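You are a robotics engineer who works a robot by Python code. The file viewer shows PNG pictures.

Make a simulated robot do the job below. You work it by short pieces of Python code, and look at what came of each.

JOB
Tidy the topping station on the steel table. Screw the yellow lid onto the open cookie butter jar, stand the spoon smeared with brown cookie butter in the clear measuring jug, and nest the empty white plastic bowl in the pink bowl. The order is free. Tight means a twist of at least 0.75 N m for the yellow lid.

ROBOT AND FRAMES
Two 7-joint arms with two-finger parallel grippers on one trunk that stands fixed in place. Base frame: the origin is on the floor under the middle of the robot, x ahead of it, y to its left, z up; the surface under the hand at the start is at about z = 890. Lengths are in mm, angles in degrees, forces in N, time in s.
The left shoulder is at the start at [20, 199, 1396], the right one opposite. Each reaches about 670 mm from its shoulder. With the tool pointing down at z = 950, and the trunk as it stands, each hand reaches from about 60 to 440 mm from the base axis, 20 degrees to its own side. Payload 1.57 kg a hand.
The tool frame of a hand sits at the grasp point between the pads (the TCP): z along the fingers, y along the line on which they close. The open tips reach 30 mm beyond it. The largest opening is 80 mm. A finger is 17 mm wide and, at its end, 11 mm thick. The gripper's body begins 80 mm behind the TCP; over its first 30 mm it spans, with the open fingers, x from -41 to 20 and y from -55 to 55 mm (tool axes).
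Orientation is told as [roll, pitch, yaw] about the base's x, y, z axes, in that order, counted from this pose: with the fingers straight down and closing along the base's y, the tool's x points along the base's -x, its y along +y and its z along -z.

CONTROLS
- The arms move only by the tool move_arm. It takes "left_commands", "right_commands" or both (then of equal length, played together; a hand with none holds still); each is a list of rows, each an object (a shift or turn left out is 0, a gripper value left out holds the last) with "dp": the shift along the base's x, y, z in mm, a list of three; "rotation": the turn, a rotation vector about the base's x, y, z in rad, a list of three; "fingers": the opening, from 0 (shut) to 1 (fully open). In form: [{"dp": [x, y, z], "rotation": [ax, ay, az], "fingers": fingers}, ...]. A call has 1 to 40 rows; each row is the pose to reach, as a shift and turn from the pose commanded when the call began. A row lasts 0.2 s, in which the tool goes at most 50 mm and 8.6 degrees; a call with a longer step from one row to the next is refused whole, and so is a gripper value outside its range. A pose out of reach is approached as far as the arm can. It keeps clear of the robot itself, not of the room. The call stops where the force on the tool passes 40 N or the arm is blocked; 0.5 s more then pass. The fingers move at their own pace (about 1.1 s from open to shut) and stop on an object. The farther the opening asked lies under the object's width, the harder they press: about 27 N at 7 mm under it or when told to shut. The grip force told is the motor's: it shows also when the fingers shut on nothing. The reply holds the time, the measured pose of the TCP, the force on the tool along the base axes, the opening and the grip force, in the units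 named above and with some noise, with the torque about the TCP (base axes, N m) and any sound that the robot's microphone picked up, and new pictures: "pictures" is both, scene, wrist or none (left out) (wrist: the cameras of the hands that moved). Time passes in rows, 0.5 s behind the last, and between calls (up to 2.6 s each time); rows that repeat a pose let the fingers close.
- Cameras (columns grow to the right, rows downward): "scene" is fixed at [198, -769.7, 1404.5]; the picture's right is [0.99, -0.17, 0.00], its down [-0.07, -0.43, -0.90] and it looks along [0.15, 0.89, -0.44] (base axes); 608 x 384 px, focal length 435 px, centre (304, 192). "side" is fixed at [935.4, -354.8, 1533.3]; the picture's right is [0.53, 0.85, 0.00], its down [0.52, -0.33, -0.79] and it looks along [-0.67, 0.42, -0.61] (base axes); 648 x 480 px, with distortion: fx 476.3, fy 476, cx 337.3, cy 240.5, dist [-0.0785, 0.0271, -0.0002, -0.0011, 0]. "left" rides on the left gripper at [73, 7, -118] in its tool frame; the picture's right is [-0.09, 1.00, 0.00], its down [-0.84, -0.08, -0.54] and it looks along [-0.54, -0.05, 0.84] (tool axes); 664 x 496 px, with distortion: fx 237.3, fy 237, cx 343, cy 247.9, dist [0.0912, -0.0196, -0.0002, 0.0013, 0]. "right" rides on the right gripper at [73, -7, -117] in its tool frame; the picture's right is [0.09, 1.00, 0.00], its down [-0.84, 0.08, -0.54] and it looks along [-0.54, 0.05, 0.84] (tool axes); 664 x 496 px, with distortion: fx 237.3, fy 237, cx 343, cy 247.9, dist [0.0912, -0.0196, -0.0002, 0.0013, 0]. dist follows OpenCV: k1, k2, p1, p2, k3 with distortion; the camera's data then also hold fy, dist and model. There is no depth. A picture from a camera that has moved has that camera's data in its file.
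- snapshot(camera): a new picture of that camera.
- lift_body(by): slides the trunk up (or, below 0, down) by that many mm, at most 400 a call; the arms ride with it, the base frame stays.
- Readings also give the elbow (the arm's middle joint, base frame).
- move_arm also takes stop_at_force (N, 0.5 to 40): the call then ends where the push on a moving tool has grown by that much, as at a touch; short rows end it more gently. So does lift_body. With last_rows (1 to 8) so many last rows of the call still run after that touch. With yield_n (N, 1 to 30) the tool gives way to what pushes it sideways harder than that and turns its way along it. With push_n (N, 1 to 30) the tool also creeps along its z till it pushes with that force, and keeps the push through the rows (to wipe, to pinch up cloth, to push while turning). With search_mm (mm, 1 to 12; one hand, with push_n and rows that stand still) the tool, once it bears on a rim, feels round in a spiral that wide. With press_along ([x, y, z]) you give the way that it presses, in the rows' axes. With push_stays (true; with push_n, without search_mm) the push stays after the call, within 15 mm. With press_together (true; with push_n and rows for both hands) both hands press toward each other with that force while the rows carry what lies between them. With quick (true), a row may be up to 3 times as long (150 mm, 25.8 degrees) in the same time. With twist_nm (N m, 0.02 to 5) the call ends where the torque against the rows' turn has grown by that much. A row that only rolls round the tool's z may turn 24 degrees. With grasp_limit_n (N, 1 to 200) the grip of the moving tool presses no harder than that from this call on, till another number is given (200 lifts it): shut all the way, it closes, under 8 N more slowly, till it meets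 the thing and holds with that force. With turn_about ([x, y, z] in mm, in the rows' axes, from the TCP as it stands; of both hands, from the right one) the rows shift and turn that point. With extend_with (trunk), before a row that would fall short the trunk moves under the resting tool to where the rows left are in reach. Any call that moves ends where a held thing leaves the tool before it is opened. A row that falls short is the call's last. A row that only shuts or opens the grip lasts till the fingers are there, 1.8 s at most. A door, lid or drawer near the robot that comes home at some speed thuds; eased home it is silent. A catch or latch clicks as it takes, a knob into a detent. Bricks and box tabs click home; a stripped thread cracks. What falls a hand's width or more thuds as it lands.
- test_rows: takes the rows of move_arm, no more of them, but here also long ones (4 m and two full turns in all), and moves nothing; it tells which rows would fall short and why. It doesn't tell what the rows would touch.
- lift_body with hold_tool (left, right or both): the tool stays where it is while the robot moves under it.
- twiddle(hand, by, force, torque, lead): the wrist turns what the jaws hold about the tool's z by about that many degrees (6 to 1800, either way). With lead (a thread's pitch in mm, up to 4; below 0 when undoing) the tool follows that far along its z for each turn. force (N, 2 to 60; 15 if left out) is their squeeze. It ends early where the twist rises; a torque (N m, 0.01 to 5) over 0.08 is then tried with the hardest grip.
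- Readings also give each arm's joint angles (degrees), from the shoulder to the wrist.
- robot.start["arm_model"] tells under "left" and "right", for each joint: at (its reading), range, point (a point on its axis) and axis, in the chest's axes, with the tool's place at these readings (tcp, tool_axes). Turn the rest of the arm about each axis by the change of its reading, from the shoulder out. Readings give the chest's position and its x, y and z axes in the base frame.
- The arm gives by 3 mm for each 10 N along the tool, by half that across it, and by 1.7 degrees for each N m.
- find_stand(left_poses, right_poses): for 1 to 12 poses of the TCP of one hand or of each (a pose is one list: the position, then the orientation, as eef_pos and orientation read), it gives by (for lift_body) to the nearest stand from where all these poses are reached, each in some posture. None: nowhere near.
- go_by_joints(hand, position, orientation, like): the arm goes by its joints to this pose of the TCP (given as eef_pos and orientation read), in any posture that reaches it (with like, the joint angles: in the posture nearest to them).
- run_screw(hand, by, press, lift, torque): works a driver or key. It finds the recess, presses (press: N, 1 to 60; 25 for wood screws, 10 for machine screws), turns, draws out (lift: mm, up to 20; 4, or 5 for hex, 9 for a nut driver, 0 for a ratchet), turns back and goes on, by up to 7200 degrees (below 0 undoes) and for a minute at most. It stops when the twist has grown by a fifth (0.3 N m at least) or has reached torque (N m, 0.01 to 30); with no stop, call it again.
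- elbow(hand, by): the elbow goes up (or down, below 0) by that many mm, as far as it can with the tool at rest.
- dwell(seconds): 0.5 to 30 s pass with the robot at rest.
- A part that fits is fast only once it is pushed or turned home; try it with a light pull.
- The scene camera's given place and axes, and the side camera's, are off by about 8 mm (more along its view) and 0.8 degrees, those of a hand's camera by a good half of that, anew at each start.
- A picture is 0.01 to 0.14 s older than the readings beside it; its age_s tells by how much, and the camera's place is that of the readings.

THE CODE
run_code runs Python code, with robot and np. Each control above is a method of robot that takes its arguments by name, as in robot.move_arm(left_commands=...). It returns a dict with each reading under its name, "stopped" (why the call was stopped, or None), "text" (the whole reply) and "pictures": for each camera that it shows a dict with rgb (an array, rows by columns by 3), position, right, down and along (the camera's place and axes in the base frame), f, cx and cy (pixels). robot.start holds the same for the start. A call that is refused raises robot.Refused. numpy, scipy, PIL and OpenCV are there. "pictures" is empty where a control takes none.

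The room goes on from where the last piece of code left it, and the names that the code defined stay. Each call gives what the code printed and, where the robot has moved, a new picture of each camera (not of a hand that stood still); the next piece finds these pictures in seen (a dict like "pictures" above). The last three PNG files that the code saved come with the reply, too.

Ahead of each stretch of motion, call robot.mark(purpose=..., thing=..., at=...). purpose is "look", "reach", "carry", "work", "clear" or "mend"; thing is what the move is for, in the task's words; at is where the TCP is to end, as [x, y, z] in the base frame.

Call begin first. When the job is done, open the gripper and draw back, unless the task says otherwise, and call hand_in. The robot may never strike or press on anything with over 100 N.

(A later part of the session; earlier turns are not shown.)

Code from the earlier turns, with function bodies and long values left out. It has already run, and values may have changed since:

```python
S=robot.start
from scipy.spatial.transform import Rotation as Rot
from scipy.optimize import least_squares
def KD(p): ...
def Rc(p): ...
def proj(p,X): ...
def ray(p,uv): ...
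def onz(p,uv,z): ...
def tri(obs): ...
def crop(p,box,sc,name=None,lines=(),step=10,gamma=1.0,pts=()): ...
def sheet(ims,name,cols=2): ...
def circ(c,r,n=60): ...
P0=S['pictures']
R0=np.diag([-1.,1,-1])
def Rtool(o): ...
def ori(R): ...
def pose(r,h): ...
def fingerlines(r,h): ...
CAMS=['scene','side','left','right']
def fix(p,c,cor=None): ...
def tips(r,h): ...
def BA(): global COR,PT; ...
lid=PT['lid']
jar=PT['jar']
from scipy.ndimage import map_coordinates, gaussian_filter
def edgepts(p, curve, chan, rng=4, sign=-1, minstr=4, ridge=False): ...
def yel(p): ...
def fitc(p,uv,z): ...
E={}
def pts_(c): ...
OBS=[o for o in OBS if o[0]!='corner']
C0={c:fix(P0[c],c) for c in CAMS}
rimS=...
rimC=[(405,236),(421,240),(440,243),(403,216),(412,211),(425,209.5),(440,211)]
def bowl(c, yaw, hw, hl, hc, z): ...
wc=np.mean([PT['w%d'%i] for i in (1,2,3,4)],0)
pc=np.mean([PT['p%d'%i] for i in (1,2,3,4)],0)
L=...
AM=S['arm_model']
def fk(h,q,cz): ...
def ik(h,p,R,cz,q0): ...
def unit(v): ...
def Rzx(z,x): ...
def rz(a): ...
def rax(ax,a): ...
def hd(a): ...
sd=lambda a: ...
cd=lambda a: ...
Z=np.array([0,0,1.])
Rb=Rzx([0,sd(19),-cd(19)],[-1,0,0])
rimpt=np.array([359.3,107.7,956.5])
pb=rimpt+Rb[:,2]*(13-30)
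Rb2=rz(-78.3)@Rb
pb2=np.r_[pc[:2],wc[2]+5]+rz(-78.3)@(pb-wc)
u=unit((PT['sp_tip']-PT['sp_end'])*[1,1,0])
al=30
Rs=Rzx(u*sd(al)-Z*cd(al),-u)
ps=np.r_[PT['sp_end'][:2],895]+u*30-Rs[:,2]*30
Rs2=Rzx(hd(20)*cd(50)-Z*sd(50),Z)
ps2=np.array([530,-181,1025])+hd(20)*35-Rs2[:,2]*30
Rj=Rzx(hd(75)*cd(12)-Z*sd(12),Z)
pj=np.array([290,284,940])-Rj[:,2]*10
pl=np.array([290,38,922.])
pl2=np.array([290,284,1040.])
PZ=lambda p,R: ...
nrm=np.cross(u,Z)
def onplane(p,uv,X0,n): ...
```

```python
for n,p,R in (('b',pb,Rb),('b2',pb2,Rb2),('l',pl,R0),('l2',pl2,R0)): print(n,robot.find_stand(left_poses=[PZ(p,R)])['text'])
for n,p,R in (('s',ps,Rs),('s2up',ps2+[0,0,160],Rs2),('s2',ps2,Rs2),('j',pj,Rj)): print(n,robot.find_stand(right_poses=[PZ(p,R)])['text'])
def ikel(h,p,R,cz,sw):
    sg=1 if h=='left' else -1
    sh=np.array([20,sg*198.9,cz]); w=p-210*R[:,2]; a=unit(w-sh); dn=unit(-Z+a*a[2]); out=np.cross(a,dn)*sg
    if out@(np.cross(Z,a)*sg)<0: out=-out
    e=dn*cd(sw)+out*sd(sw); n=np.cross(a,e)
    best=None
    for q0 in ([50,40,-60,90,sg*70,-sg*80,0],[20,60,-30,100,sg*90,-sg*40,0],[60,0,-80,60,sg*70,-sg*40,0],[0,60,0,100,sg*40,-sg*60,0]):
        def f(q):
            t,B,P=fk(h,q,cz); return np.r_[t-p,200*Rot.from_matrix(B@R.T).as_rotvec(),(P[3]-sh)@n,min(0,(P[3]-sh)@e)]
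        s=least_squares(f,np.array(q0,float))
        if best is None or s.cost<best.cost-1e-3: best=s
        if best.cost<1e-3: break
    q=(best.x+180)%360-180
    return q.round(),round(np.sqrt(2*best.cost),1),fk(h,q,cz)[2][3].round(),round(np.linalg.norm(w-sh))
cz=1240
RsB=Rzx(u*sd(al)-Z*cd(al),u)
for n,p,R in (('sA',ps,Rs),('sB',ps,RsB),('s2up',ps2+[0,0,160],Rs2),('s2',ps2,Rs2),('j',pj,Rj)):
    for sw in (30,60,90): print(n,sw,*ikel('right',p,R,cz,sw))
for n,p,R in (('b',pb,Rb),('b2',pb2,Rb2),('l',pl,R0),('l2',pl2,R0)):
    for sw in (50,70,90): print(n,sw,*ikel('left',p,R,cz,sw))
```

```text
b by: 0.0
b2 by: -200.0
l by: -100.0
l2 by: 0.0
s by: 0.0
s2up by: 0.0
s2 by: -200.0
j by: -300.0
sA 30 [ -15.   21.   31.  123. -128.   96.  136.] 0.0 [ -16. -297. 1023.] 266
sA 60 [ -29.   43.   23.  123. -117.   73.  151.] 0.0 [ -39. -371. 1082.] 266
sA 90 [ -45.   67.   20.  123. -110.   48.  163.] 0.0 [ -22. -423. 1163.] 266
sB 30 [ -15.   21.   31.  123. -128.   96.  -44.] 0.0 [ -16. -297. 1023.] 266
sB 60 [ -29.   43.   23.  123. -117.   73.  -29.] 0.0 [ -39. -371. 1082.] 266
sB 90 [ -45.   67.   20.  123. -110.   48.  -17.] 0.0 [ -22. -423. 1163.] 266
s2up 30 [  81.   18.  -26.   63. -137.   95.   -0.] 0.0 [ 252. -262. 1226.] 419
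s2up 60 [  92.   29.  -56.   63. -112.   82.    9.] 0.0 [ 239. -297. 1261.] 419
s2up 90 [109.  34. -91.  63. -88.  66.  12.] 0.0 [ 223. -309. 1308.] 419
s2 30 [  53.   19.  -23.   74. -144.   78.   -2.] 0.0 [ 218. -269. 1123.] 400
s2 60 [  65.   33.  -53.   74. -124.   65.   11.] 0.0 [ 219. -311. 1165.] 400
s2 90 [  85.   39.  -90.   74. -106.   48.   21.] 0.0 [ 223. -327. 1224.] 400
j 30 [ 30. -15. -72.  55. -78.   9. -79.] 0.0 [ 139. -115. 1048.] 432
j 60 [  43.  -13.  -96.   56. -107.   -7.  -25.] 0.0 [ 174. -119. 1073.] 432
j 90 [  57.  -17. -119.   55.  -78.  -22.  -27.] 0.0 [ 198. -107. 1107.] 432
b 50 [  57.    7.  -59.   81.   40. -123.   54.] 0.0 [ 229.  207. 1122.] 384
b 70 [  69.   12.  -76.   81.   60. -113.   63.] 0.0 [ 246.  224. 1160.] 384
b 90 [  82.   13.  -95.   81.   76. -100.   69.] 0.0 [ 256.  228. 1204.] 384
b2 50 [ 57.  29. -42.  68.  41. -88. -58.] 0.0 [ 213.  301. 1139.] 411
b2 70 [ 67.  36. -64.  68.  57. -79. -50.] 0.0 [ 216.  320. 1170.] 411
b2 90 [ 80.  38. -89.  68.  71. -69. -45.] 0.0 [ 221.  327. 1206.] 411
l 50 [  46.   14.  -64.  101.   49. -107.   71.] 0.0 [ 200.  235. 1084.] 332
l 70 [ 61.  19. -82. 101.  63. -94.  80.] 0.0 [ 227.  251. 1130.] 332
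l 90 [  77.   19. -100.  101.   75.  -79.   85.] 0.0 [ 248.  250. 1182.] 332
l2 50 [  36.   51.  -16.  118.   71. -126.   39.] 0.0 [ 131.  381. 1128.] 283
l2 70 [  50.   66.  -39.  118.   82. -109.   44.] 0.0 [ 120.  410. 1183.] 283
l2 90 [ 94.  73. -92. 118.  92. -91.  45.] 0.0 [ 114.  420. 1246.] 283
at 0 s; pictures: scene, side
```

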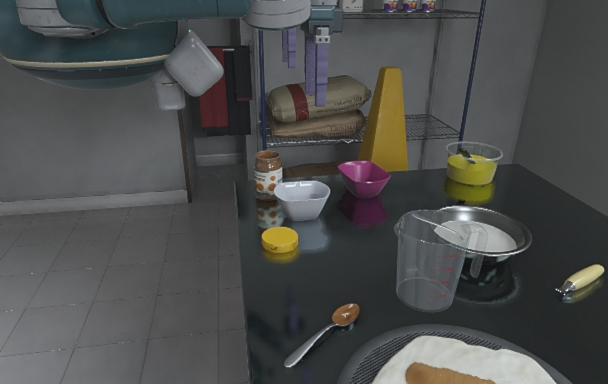

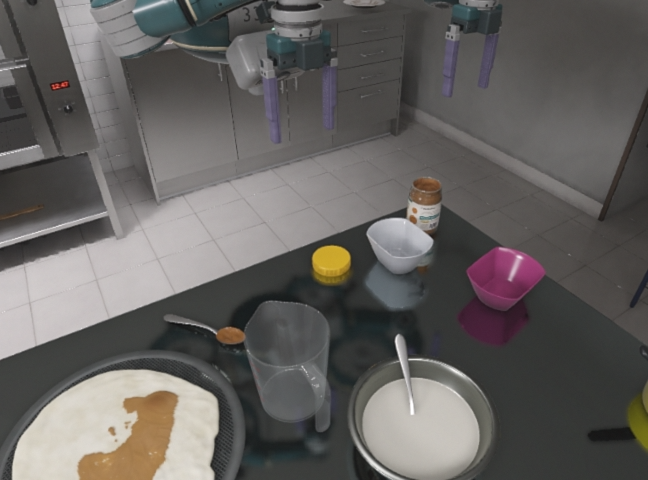

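```python
import time
t0=time.time()
for az in (70,80,90,100):
    for tl in (10,20,30):
        R=Rzx(hd(az)*cd(tl)-Z*sd(tl),Z); p=np.array([290,284,940])-R[:,2]*15
        a=robot.find_stand(right_poses=[PZ(p,R)])['by']
        b=robot.find_stand(right_poses=[PZ(p,R)],left_poses=[PZ([290,284,1025],R0)])['by']
        print(az,tl,a,b,*ikel('right',p,R,1195,60))
print(time.time()-t0)
```

```text
70 10 -400.0 -200.0 [ 46.  -8. -95.  74. -39. -18. -91.] 0.0 [ 187. -138. 1032.] 400
70 20 -300.0 -200.0 [  50.   -9.  -92.   79. -177.   26.   51.] 0.0 [ 197. -134. 1045.] 389
70 30 -300.0 -200.0 [  54.  -13.  -89.   79. -156.   37.   35.] 0.0 [ 204. -120. 1062.] 389
80 10 -300.0 -200.0 [ 47.  -8. -91.  67. 177.  -1.  51.] 0.0 [ 192. -140. 1037.] 413
80 20 -300.0 -200.0 [  51.   -8.  -88.   73. -135.   16.    7.] 0.0 [ 202. -138. 1050.] 402
80 30 -300.0 -200.0 [  55.  -12.  -86.   73. -131.   31.    6.] 0.0 [ 209. -125. 1066.] 401
90 10 -400.0 -200.0 [ 49. -11. -87.  54. 148. -21.  78.] 0.0 [ 196. -127. 1047.] 433
90 20 -400.0 -200.0 [ 53. -11. -85.  61. -78.  21. -54.] 0.0 [ 206. -129. 1059.] 422
90 30 -300.0 -200.0 [  57.  -14.  -82.   63. -100.   32.  -30.] 0.0 [ 212. -118. 1074.] 420
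100 10 -400.0 None [  53.  -23.  -83.   25.  -29.   47. -109.] 0.0 [ 190.  -81. 1072.] 460
100 20 -400.0 None [ 56. -18. -81.  42. -54.  39. -83.] 0.0 [ 204. -100. 1076.] 449
100 30 -300.0 None [ 60. -19. -80.  46. -75.  41. -61.] 0.0 [ 210.  -95. 1090.] 444
3.5332374572753906
at 0 s; pictures: scene, side
```

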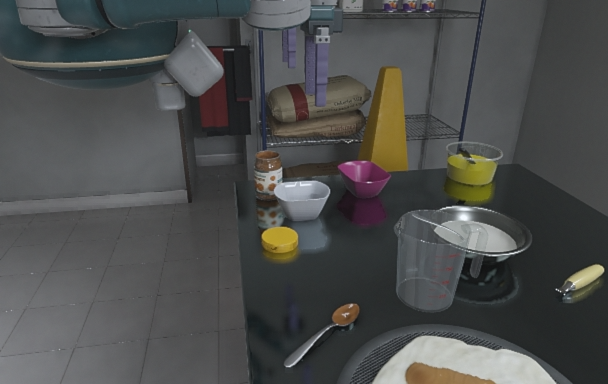

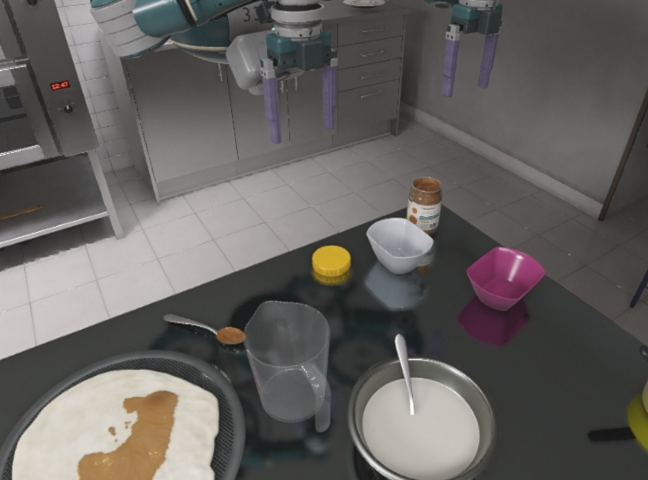

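```python
from scipy.interpolate import BSpline
def RR(psi,tau=0,sig=0): return rz(psi-180)@rax([0,1,0],tau)@rax([1,0,0],sig)@R0
def P6(v):  # v: fingertip centre xyz, psi,tau,sig -> TCP pose
    R=RR(*v[3:6]); return np.array(v[:3])-30*R[:,2],R
def V6(p,R,near=180):
    a=Rot.from_matrix(R@R0.T).as_euler('ZYX',degrees=True); psi=a[0]+180; psi+=360*np.round((near-psi)/360)
    return np.r_[p+30*R[:,2],psi,a[1],a[2]]
def ang(A,B): return np.degrees(np.linalg.norm(Rot.from_matrix(A@B.T).as_rotvec()))
def path(ctrl,mm=32,deg=7,n=None,ease=2):
    C=np.array(ctrl,float);k=min(2,len(C)-1)
    t=np.r_[np.zeros(k),np.linspace(0,1,len(C)-k+1),np.ones(k)]; sp=BSpline(t,C,k)
    s=np.linspace(0,1,300);Q=[P6(v) for v in sp(s)]
    d=[max(np.linalg.norm(a[0]-b[0])/mm,ang(a[1],b[1])/deg,1e-9) for a,b in zip(Q,Q[1:])]
    D=np.r_[0,np.cumsum(d)]
    def W(n): 
        i=np.arange(1,n+1); return np.minimum(1,np.minimum(i,n+1-i)/(ease+1))
    if n is None:
        n=1
        while W(n).sum()<D[-1]: n+=1
    w=np.cumsum(W(n)); ss=np.interp(w/w[-1]*D[-1],D,s)
    return [P6(v) for v in sp(ss)]
def rows(base,poses,fing=None):
    out=[]
    for i,(p,R) in enumerate(poses):
        r={'dp':[float(x) for x in p-base[0]],'rotation':[float(x) for x in Rot.from_matrix(R@base[1].T).as_rotvec()]}
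        f=fing[i] if isinstance(fing,(list,np.ndarray)) else fing
        if f is not None: r['fingers']=float(f)
        out.append(r)
    return out
CMD={'left':(np.array([350,294.3,1260.7]),R0),'right':(np.array([346.3,-43,1254.9]),R0)}
LAST=S
def show(r,hands=('left','right')):
    print('t',r['time_s'],'stopped',r['stopped'],'chest',r['chest position'])
    for h in hands: print(h,r[h+'_eef_pos'],r[h+'_orientation'],'F',r[h+'_wrist_force'],'T',r[h+'_wrist_torque'],'open',r[h+'_opening'],r[h+'_finger_force'],'q',r[h+'_joint angles'],'el',r[h+'_elbow'])
    ex={k:v for k,v in r.items() if k not in S}
    if ex: print(ex)
def go(h,poses,fing=None,**kw):
    global LAST
    r=robot.move_arm(**{h+'_commands':rows(CMD[h],poses,fing)},**kw); LAST=r
    CMD[h]=poses[-1] if not r['stopped'] else pose(r,h)
    show(r,(h,)); m=pose(r,h); print('  err',m[0]-poses[-1][0],round(ang(m[1],poses[-1][1]),2))
    return r
def test(h,poses,base=None):
    r=robot.test_rows(**{h+'_commands':rows(base or CMD[h],poses)}); print(len(poses),r['text']); return r
def cur(h,near=180): return V6(*CMD[h],near)
def mark(pu,th,p): robot.mark(purpose=pu,thing=th,at=[float(round(x,1)) for x in p])
g=PT['sp_end']+u*45
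bR=(CMD['right'][0]-200*Z,R0); bL=(CMD['left'][0]-200*Z,R0)
seqR=[[320,-170,1000,110,10,0],[g[0],g[1],950,36.5,30,0],[g[0],g[1],896,36.5,30,0],[g[0]+20,g[1],1000,45,25,0],[400,-250,1130,95,0,0],[530,-181,1190,150,-30,0],[565,-201,1025,150,-45,0],[500,-165,1100,150,-45,0],[380,-50,1060,120,0,0],[300,100,1000,90,45,0],[280,225,945,80,72,0],[293,299,935,80,72,0]]
r=test('right',[P6(v) for v in seqR],bR); print(r)
seqL=[[359,100,990,180,0,19],[359,112,944,180,0,19],[370,112,1040,180,0,19],[499,257,1040,101.7,0,19],[499,257,950,101.7,0,19],[480,253,1000,101.7,0,19],[290,38,960,180,0,0],[290,38,893,180,0,0],[290,38,1030,200,0,0],[290,284,1030,330,0,0],[290,284,995,330,0,0]]+[[290,284,995,a,0,0] for a in range(300,30,-30)]
r=test('left',[P6(v) for v in seqL],bL)
```

```text
12 right hand would fall short: row 5, 6, 7, 8, 9, 10 (row 5: the arm would meet the robot's body; short by 156.0 mm and 52.0 degrees; another posture of the arm reaches the last pose; with extend_with the robot looks for a place from which the rows are in reach)
{'stopped': None, 'text': "right hand would fall short: row 5, 6, 7, 8, 9, 10 (row 5: the arm would meet the robot's body; short by 156.0 mm and 52.0 degrees; another posture of the arm reaches the last pose; with extend_with the robot looks for a place from which the rows are in reach)", 'right hand would fall short': "row 5, 6, 7, 8, 9, 10 (row 5: the arm would meet the robot's body; short by 156.0 mm and 52.0 degrees; another posture of the arm reaches the last pose; with extend_with the robot looks for a place from which the rows are in reach)", 'pictures': {}}
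20 left hand would fall short: row 2, 3, 4, 10, 11, 12, 13, 14, 15, 16, 17, 18, 19, 20 (row 2: the arm would meet the other arm; short by 33.0 mm and 0.0 degrees; another posture of the arm reaches the last pose; with extend_with the robot looks for a place from which the rows are in reach)
at 0 s; pictures: scene, side
```

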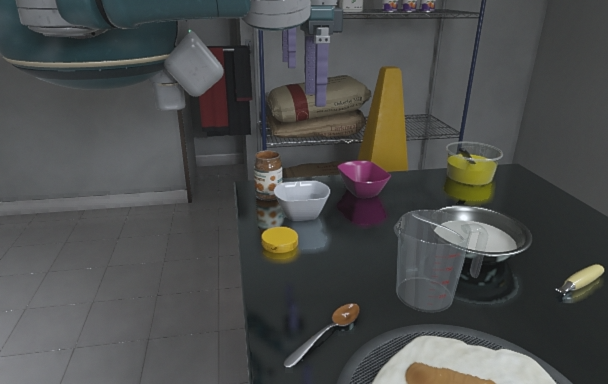

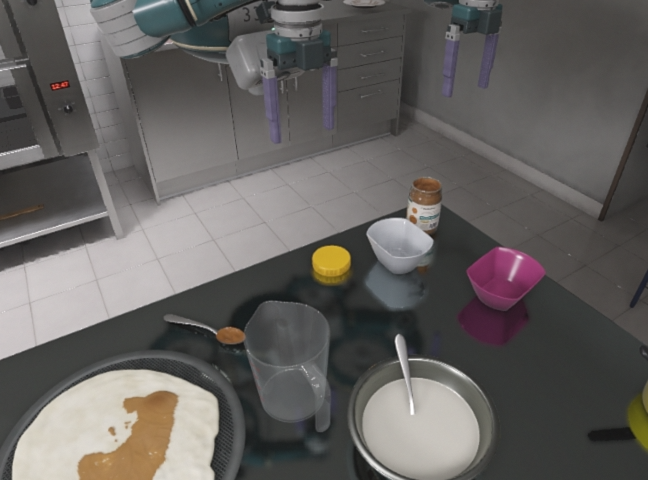

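```python
for dz in (-120,-200):
    bR=(CMD['right'][0]+dz*Z,R0)
    v0=V6(*bR)
    a=path([v0,[320,-200,v0[2]-10,100,12,0],[g[0]-12,g[1]-9,950,36.5,30,0]],n=5,ease=0)+[P6([g[0],g[1],896,36.5,30,0])]
    for psi in (150,165):
        e=np.array([529.5,-181,0])-hd(psi)*40
        b=path([[g[0],g[1],896,36.5,30,0],[g[0]+5,g[1]+3,980,36.5,30,0],[370,-270,1050,95,-10,0],[450,-215,1190,psi-10,-32,0],[530,-181,1190,psi,-32,0]],n=12,ease=0)
        c=[P6([e[0],e[1],1020,psi,-45,0]),P6([500,-175,1100,psi,-45,0])]
        d=path([[500,-175,1100,psi,-45,0],[380,-100,1060,120,0,0],[290,100,980,90,55,0],[280,225,945,80,72,0]],n=10,ease=0)+[P6([293,299,935,80,72,0])]
        print(dz,psi,end=' ');test('right',a+b+c+d,bR)
```

```text
-120 150 31 right hand would fall short: row 16, 17, 18, 31 (row 16: the arm would meet the robot's body; short by 30.0 mm and 9.0 degrees; another posture of the arm reaches the last pose; with extend_with the robot looks for a place from which the rows are in reach)
-120 165 31 right hand would fall short: row 16, 17, 31 (row 16: the arm would meet the robot's body; short by 25.0 mm and 10.0 degrees; another posture of the arm reaches the last pose; with extend_with the robot looks for a place from which the rows are in reach)
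-200 150 31 right hand would fall short: row 12, 13, 14, 15, 16, 17, 18, 19, 20, 22, 23, 24, 25, 26, 27, 28 (row 12: the arm would meet the robot's body; short by 12.0 mm and 6.0 degrees; another posture of the arm reaches the last pose; with extend_with the robot looks for a place from which the rows are in reach)
-200 165 31 right hand would fall short: row 12, 13, 14, 15, 16, 17, 18, 19, 20, 23, 24, 25, 26 (row 12: the arm would meet the robot's body; short by 21.0 mm and 12.0 degrees; another posture of the arm reaches the last pose; with extend_with the robot looks for a place from which the rows are in reach)
at 0 s; pictures: scene, side
```

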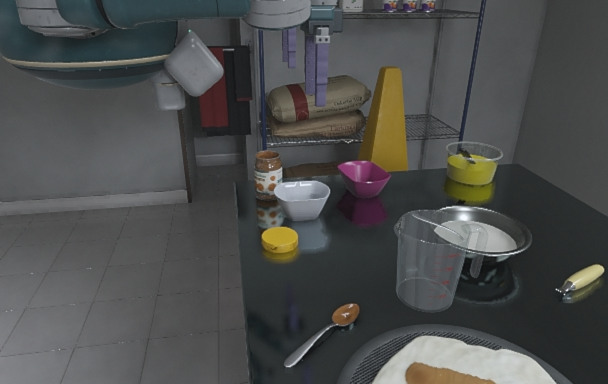

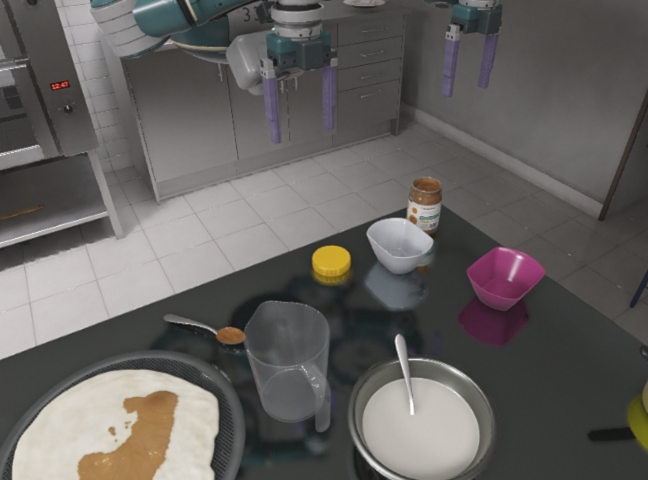

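```python
JG=np.array([529.5,-181,0])
for dz in (-70,-100,-130):
    bR=(CMD['right'][0]+dz*Z,R0)
    v0=V6(*bR)
    a=path([v0,[320,-200,v0[2]-10,100,12,0],[g[0]-12,g[1]-9,950,36.5,30,0]],n=5,ease=0)+[P6([g[0],g[1],896,36.5,30,0])]
    for psi in (160,):
      for tau in (-35,-45):
        e=JG-hd(psi)*40; e0=JG-hd(psi)*130*sd(-tau-30)
        b=path([[g[0],g[1],896,36.5,30,0],[g[0]+5,g[1]+3,980,36.5,30,0],[370,-270,1050,95,-15,0],[450,-215,1185,psi-10,tau,0],[e0[0],e0[1],1185,psi,tau,0]],n=12,ease=0)
        c=[P6([e[0],e[1],1020,psi,-45,0]),P6([500,-175,1100,psi,-45,0]),P6([450,-230,1100,psi-30,-20,0])]
        print(dz,psi,tau,end=' ');test('right',a+b+c,bR)
    bL=(CMD['left'][0]+dz*Z,R0)
    Ls=[bL]+[P6(v) for v in seqL[:8]]
    print('  L',robot.test_rows(left_commands=rows(bL,Ls),right_commands=rows(bR,[P6([400,-250,1100,140,0,0])]*len(Ls)))['text'])
```

```text
-70 160 -35 21 every row is in reach
-70 160 -45 21 every row is in reach
  L every row is in reach
-100 160 -35 21 every row is in reach
-100 160 -45 21 every row is in reach
  L every row is in reach
-130 160 -35 21 right hand would fall short: row 15, 16, 17, 18 (row 15: the arm would meet the robot's body; short by 14.0 mm and 5.0 degrees; another posture of the arm reaches the last pose; with extend_with the robot looks for a place from which the rows are in reach)
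-130 160 -45 21 right hand would fall short: row 15, 16, 17, 18 (row 15: the arm would meet the robot's body; short by 23.0 mm and 10.0 degrees; another posture of the arm reaches the last pose; with extend_with the robot looks for a place from which the rows are in reach)
  L every row is in reach
at 0 s; pictures: scene, side
```

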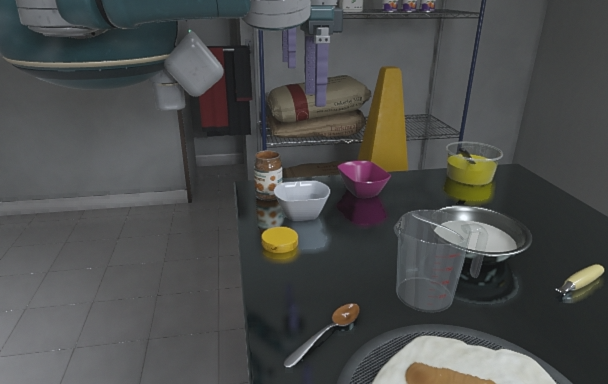

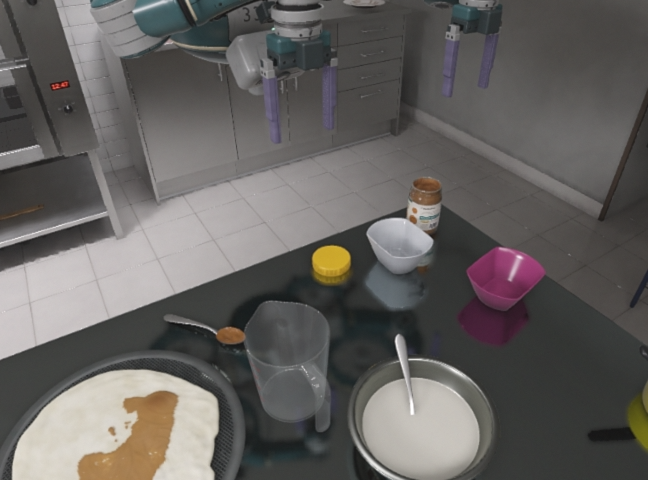

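```python
def lift(by,**kw):
    global LAST
    z0=LAST['chest position'][2]; r=robot.lift_body(by=by,**kw); LAST=r; show(r)
    for h in ('left','right'):
        if kw.get('hold_tool') in (h,'both'): continue
        CMD[h]=(CMD[h][0]+by*Z,CMD[h][1]) if not r['stopped'] else pose(r,h)
    return r
vpre=[g[0]-8,g[1]-6,935,36.5,30,0]
mark('reach','spoon smeared with cookie butter',P6(vpre)[0])
r=lift(-90)
v0=cur('right')
a=path([v0,[320,-200,v0[2]-40,95,14,0],vpre],mm=38,deg=8)
t=test('right',a)
if 'every row' in t['text']:
    r1=go('right',a,list(np.linspace(1,.35,len(a))))
```

```text
t 1.6 stopped None chest [-0.0, 0.1, 1305.7]
left [350.8, 294.6, 1170.6] [0.0, 0.0, 0.1] F [0.5, -0.1, -0.5] T [0.0, -0.01, -0.01] open 80.0 0.2 q [77.7, 56.4, -54.8, 94.2, 84.5, -115.2, 34.5] el [169.1, 387.3, 1290.7]
right [347.4, -42.4, 1166.5] [0.0, 0.0, 0.0] F [0.1, -0.7, 0.5] T [0.02, 0.02, 0.0] open 80.1 0.1 q [89.0, 14.9, -72.3, 87.7, -91.7, 107.3, -107.6] el [262.6, -238.6, 1309.5]
21 every row is in reach
t 6.2 stopped None chest [0.2, -0.6, 1304.6]
right [272.1, -295.5, 960.3] [0.0, 30.1, -143.3] F [0.0, -1.5, -0.2] T [-0.02, -0.01, -0.02] open 27.8 0.1 q [49.7, 90.3, -94.0, 118.2, -114.1, 21.8, -0.7] el [36.8, -438.1, 1286.7]
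{"right joints allow a turn about the tool's z of": [170.0, -170.0]}
  err [ 1.48 -2.19 -0.68] 0.22
at 6 s; pictures: scene, right, left, side
```

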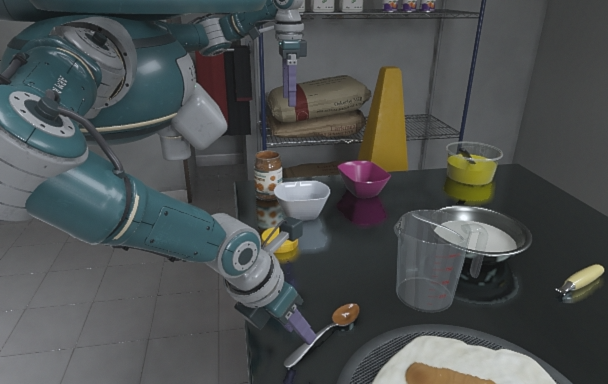

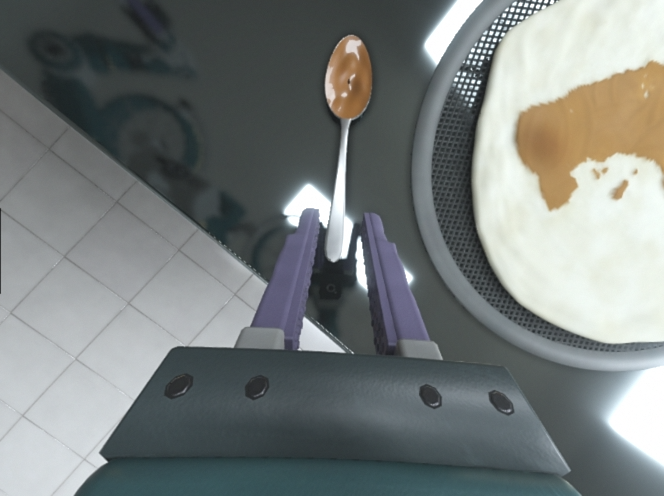

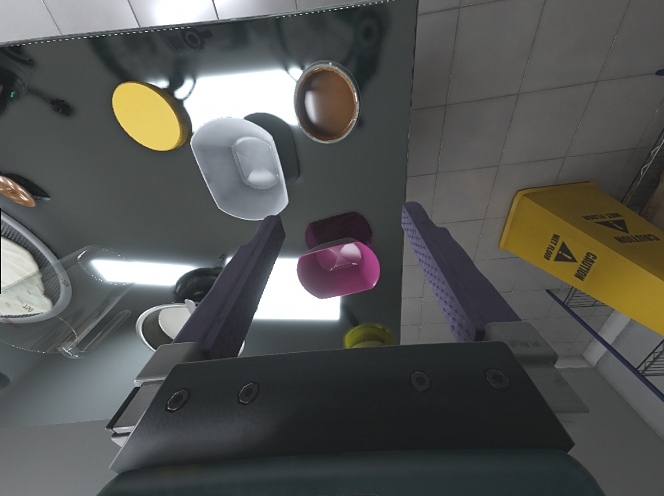

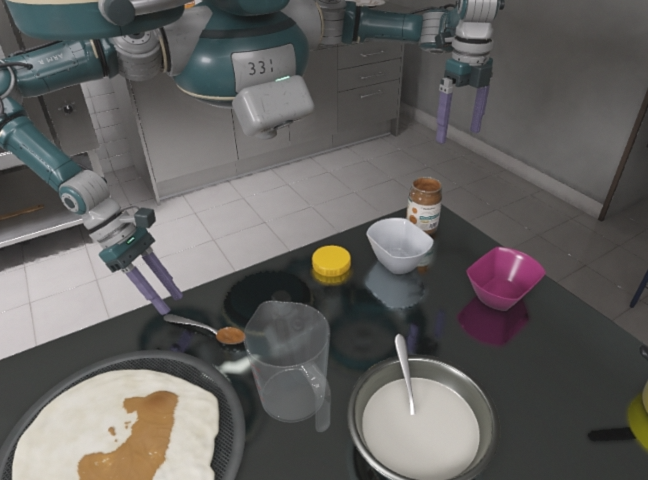

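```python
P1=dict(seen); C1={c:fix(P1[c],c) for c in P1}
TC={h:(pose(S,h)[1].T@(P0[h]['position']-pose(S,h)[0]),Rc(P0[h])@pose(S,h)[1]) for h in ('left','right')}
def tcp_of(p,h):
    R=Rc(p).T@TC[h][1]; return p['position']-R@TC[h][0],R
print(TC['right'][0],TC['left'][0],tcp_of(P1['right'],'right')[0],CMD['right'][0])
sn=robot.snapshot(camera='right'); print(sn.keys(), sn['text'][:600]); print(tcp_of(sn['pictures']['right'],'right')[0])
prof=[(0,891.5),(16,893.5),(40,897.5),(60,900),(80,902),(100,901),(117,896),(174.5,903)]
SP=np.array([np.r_[(PT['sp_end']+u*s_)[:2],z] for s_,z in prof])
FL=fingerlines(r1,'right')
crop(C1['right'],(270,20,420,320),4,'a.png',lines=[SP]+FL,gamma=.7)
sheet([crop(C1['side'],(125,265,255,365),7,lines=[SP]+FL,gamma=.6),crop(C1['scene'],(265,290,370,384),7,lines=[SP]+FL,gamma=.6)],'b.png')
```

```text
[  73.2   -6.9 -116.4] [  72.99    5.83 -119.4 ] [ 270.37 -296.29  959.79] [ 270.62 -293.31  960.98]
dict_keys(['stopped', 'text', 'taken', 'pictures']) taken
[ 270.37 -296.29  959.79]
at 6 s; pictures: a.png, b.png
```

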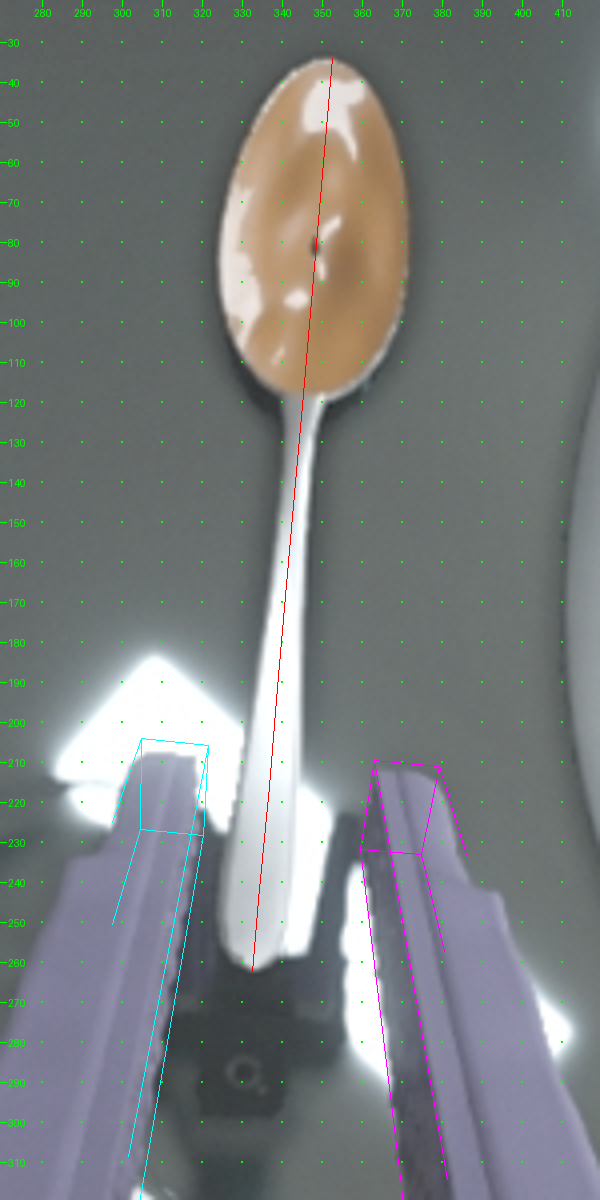

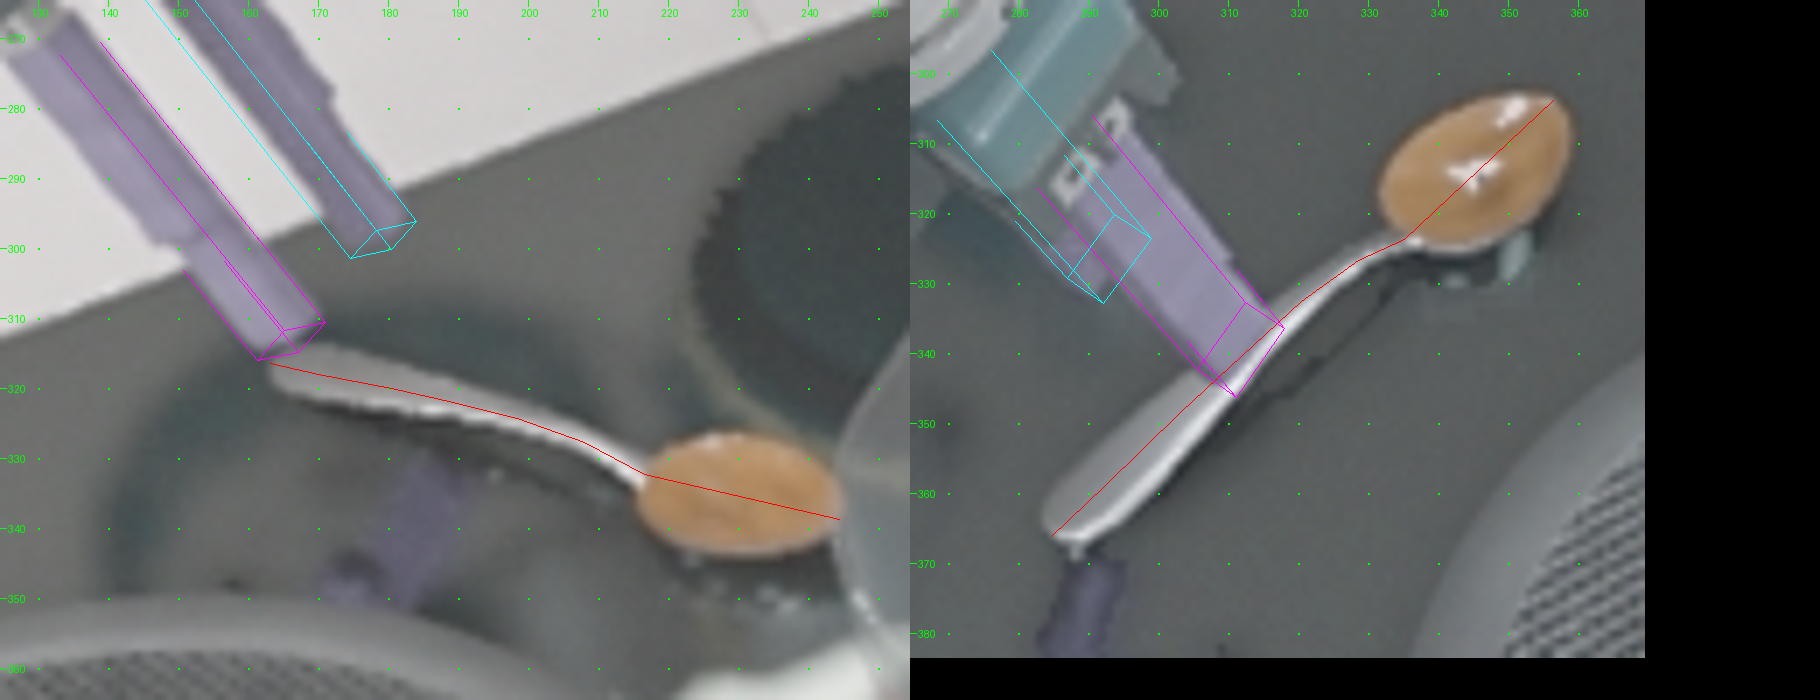

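```python
def mirror(p,zt):
    q=dict(p); return q
# table height from the finger's reflection
p_,R_=pose(r1,'right'); low=p_+R_@np.array([-8.3,-19.5,30])
for zt in (888,890,892): print(zt,proj(C1['scene'],low*[1,1,-1]+[0,0,2*zt]),proj(C1['side'],low*[1,1,-1]+[0,0,2*zt]))
CMD['right']=(np.array([271.2,-295.6,960.3]),CMD['right'][1])
g=PT['sp_end']+u*46
vg=[g[0],g[1],895.6,36.5,30,0]
mark('reach','spoon smeared with cookie butter',P6(vg)[0])
a=path([cur('right',36),[g[0],g[1],915,36.5,30,0],vg],mm=5,ease=1)
r2=go('right',a,stop_at_force=4)
if not r2['stopped']:
    r2=go('right',[CMD['right']],0.0)
```

```text
888 [[290.12 371.22]] [[185.82 330.88]]
890 [[290.09 369.41]] [[185.4  329.47]]
892 [[290.07 367.58]] [[184.98 328.05]]
t 8.7 stopped None chest [0.2, -0.6, 1304.6]
right [277.7, -284.2, 923.5] [-0.1, 30.1, -143.2] F [-0.1, 0.7, -0.2] T [-0.02, 0.02, 0.0] open 27.8 0.0 q [45.4, 82.0, -94.9, 111.2, -125.9, 18.4, 9.9] el [62.2, -433.5, 1260.2]
{"right joints allow a turn about the tool's z of": [170.0, -210.0]}
  err [-1.72  2.52  1.92] 0.37
t 9.7 stopped None chest [0.2, -0.6, 1304.6]
right [277.6, -284.1, 923.6] [0.0, 29.9, -143.6] F [0.0, -0.1, 0.4] T [-0.05, 0.01, 0.01] open 12.5 27.0 q [45.2, 82.0, -94.7, 111.4, -126.7, 18.4, 11.0] el [59.6, -431.5, 1264.2]
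{'left_mean force': [-0.02, 0.11, 0.02], 'right_mean force': [-0.2, 0.14, 0.05], "right joints allow a turn about the tool's z of": [170.0, -210.0]}
  err [-1.82  2.62  2.02] 0.14
at 10 s; pictures: scene, right, side
```

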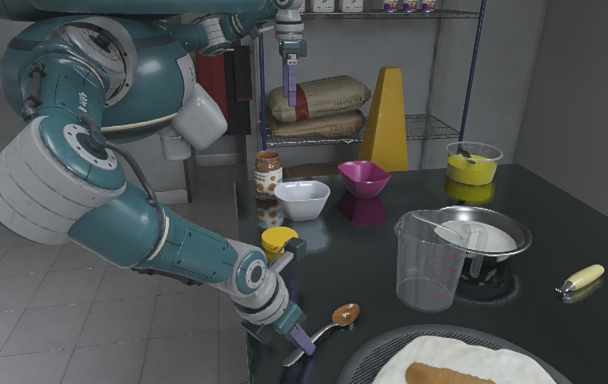

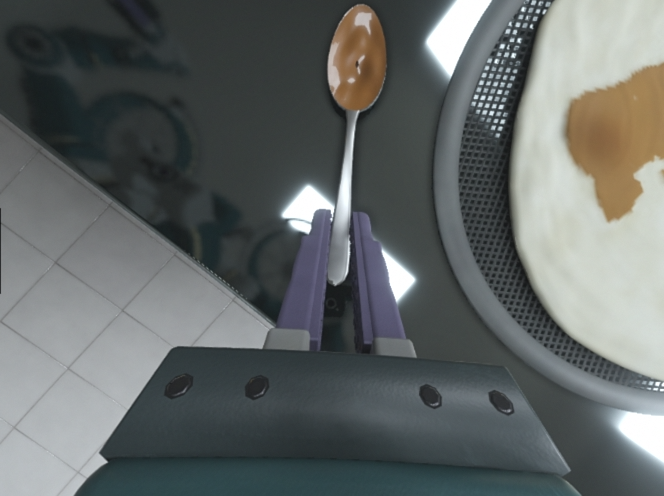

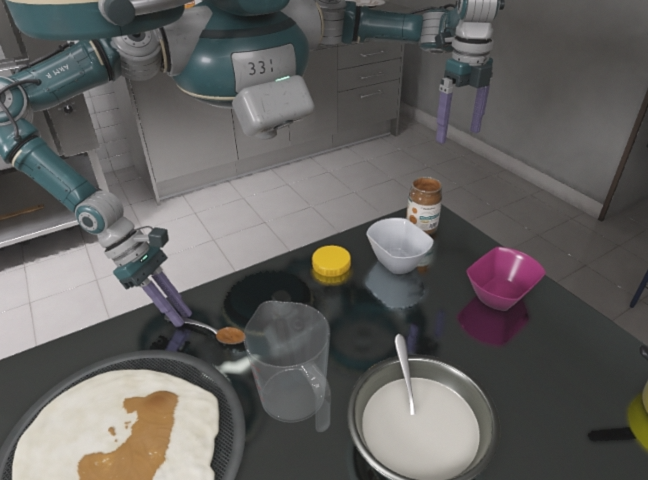

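```python
P2=dict(seen); C2={c:fix(P2[c],c) for c in P2}
CMD['right']=(np.array([278.2,-284.3,923.0]),CMD['right'][1])
FL=fingerlines(r2,'right')
sheet([crop(C2['side'],(145,290,215,350),10,gamma=.6),crop(C2['scene'],(275,320,345,380),10,gamma=.6),crop(C2['right'],(300,195,380,295),7,gamma=.7)],'b.png',3)
pg,Rg=pose(r2,'right'); SPT=(SP-pg)@Rg; print(SPT)
psi=160;tau=-38
e0=JG-hd(psi)*18
vc=cur('right',36)
b=path([vc,[vc[0]+3,vc[1]+2,990,36.5,30,0],[350,-275,1075,90,-12,0],[430,-225,1200,psi-15,tau,0],[e0[0],e0[1],1185,psi,tau,0]],mm=28,deg=7,ease=3)
for p,R in b:
    t_=p+R@SPT[-1]; print(t_,round(np.linalg.norm((t_-JG)[:2])))
test('right',b)
```

```text
[[-42.95   3.29  12.33]
 [-28.08   3.25  18.57]
 [ -5.28   3.18  27.07]
 [ 13.3    3.12  34.87]
 [ 31.64   3.07  43.11]
 [ 48.48   3.01  53.94]
 [ 60.72   2.96  66.75]
 [114.06   2.8   89.35]]
[ 395.39 -201.01  909.31] 136
[ 395.75 -200.19  922.16] 135
[ 396.1  -197.86  940.12] 134
[ 395.91 -192.49  961.09] 134
[ 394.15 -184.69  977.47] 135
[ 390.77 -177.36  986.4 ] 139
[ 386.31 -171.64  990.51] 143
[ 381.08 -167.61  991.77] 149
[ 375.43 -165.2   991.64] 155
[ 369.84 -163.93  992.3 ] 161
[ 364.59 -163.7   993.98] 166
[ 359.97 -164.42  996.71] 170
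[ 356.21 -165.98 1000.53] 174
[ 353.53 -168.2  1005.47] 176
[ 352.12 -170.89 1011.53] 178
[ 352.13 -173.83 1018.72] 178
[ 353.64 -176.79 1027.05] 176
[ 356.72 -179.52 1036.49] 173
[ 362.71 -181.8  1045.99] 167
[ 372.85 -183.3  1054.62] 157
[ 387.75 -183.59 1062.06] 142
[ 408.24 -182.18 1067.81] 121
[ 433.63 -178.81 1070.98] 96
[ 459.4  -174.25 1071.3 ] 70
[ 478.48 -170.38 1070.12] 52
[ 491.03 -167.67 1068.81] 41
[ 497.25 -166.28 1068.01] 35
27 every row is in reach
at 10 s; pictures: scene, side
```

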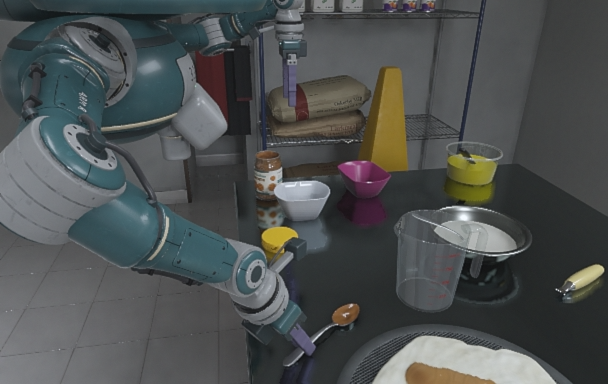

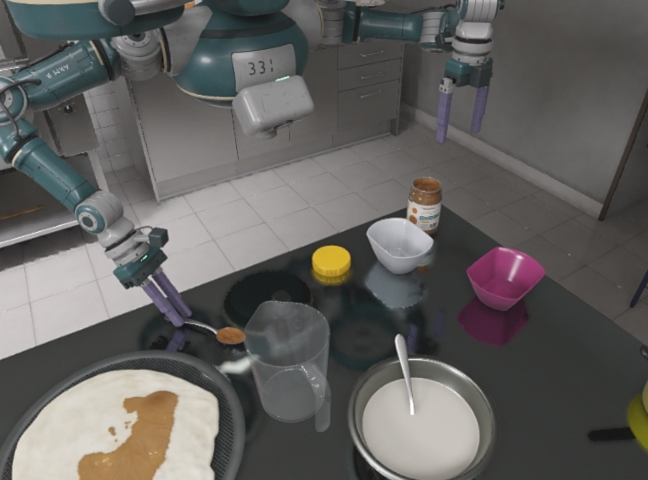

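View /workdir/runs/start0/b.png

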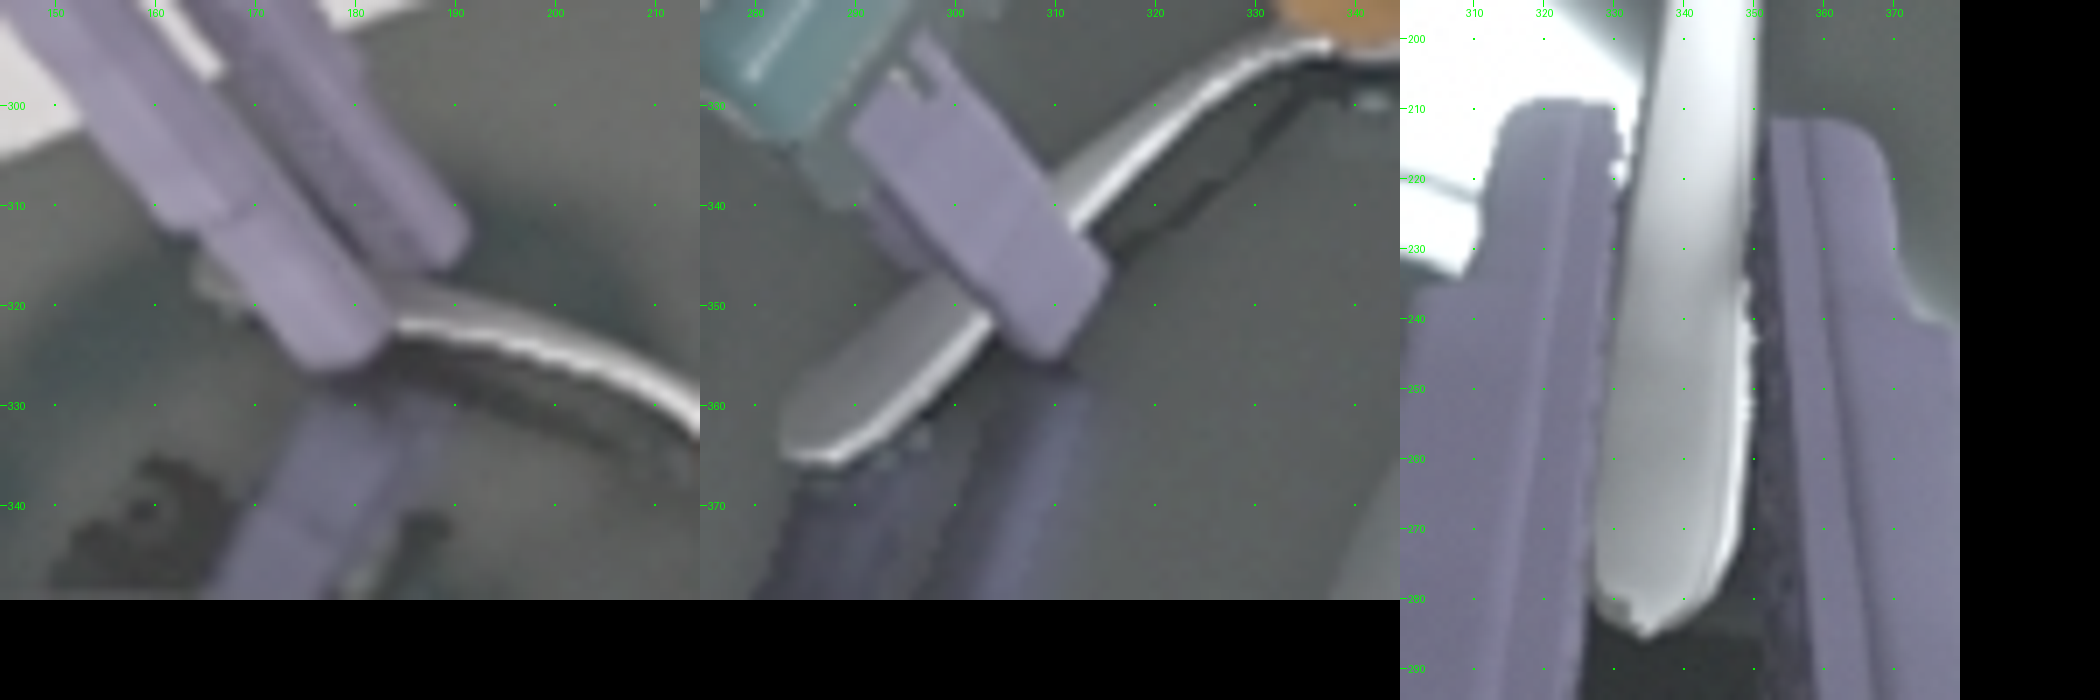

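```python
SPT[:,1]=0
e0=JG-hd(psi)*(-0)  # placeholder
e0=JG-hd(psi)*22
b=path([vc,[vc[0]+3,vc[1]+2,990,36.5,30,0],[360,-275,1075,90,-12,0],[450,-230,1195,psi-15,tau,0],[e0[0],e0[1],1183,psi,tau,0]],mm=28,deg=7,ease=3)
print(e0, b[-1][0]+b[-1][1]@SPT[-1])
mark('carry','spoon smeared with cookie butter',b[-1][0])
r3=go('right',b[:4])
```

```text
[ 550.17 -188.52    0.  ] [ 500.05 -170.28 1066.01]
t 11.0 stopped None chest [0.1, -0.6, 1304.6]
right [287.2, -283.5, 991.7] [0.1, 26.5, -139.1] F [-0.2, -0.2, 0.1] T [-0.02, 0.04, 0.03] open 12.5 27.1 q [54.8, 88.9, -87.3, 120.5, -105.2, 36.4, -7.0] el [43.3, -439.7, 1287.1]
{"right joints allow a turn about the tool's z of": [180.0, -160.0]}
  err [-0.5  -0.52  0.17] 0.16
at 11 s; pictures: scene, right, side
```

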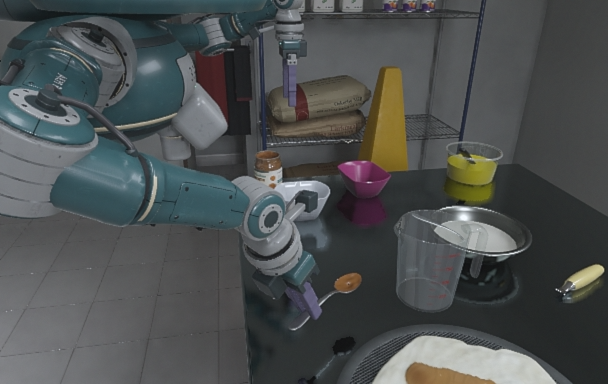

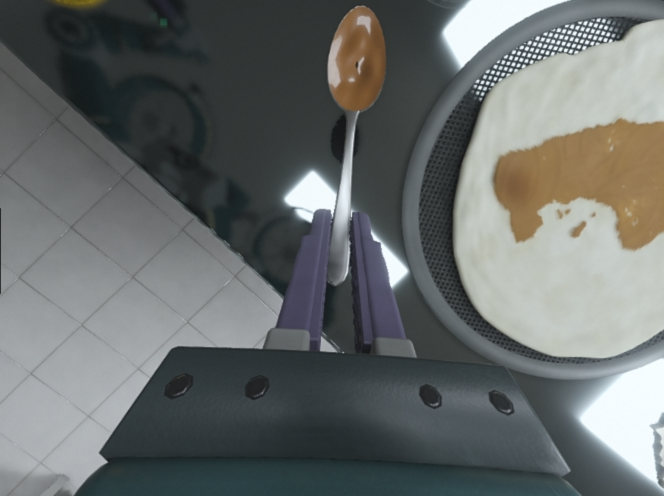

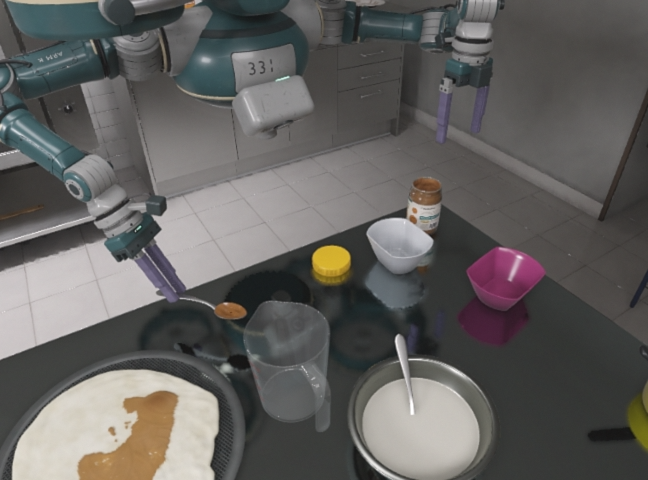

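```python
tau=-45; e0=JG-hd(psi)*32
vc=cur('right',36)
b=path([vc,[350,-272,1070,85,-10,0],[455,-230,1200,psi-15,tau,0],[e0[0],e0[1],1180,psi,tau,0]],mm=30,deg=7.5,ease=2)
for p,R in b[-10:]:
    t_=p+R@SPT[-1]; print(t_,round(np.linalg.norm((t_-JG)[:2])))
t=test('right',b+[P6([e0[0]+4,e0[1],1015,psi,tau,0])])
if 'every row' in t['text']:
    mark('carry','spoon smeared with cookie butter',b[-1][0])
    r4=go('right',b)
```

```text
[ 367.52 -180.67 1023.95] 162
[ 373.7  -185.83 1032.64] 156
[ 383.21 -190.41 1041.12] 147
[ 396.67 -193.92 1048.91] 133
[ 414.58 -195.79 1055.61] 116
[ 437.64 -195.34 1060.62] 93
[ 466.46 -191.8  1062.86] 64
[ 495.66 -185.87 1061.53] 34
[ 514.22 -181.19 1059.03] 15
[ 523.22 -178.71 1057.38] 7
23 every row is in reach
t 15.8 stopped None chest [-0.3, 0.7, 1306.9]
right [540.6, -186.1, 1201.5] [0.1, -44.9, -20.1] F [-0.2, 0.4, -0.7] T [0.03, -0.03, 0.0] open 12.5 26.8 q [94.9, 28.2, -87.2, 78.6, -129.2, 80.6, -107.9] el [243.2, -287.9, 1326.4]
{"right joints allow a turn about the tool's z of": [300.0, -10.0]}
  err [ 0.96 -1.41  0.29] 0.13
at 16 s; pictures: scene, right, side
```

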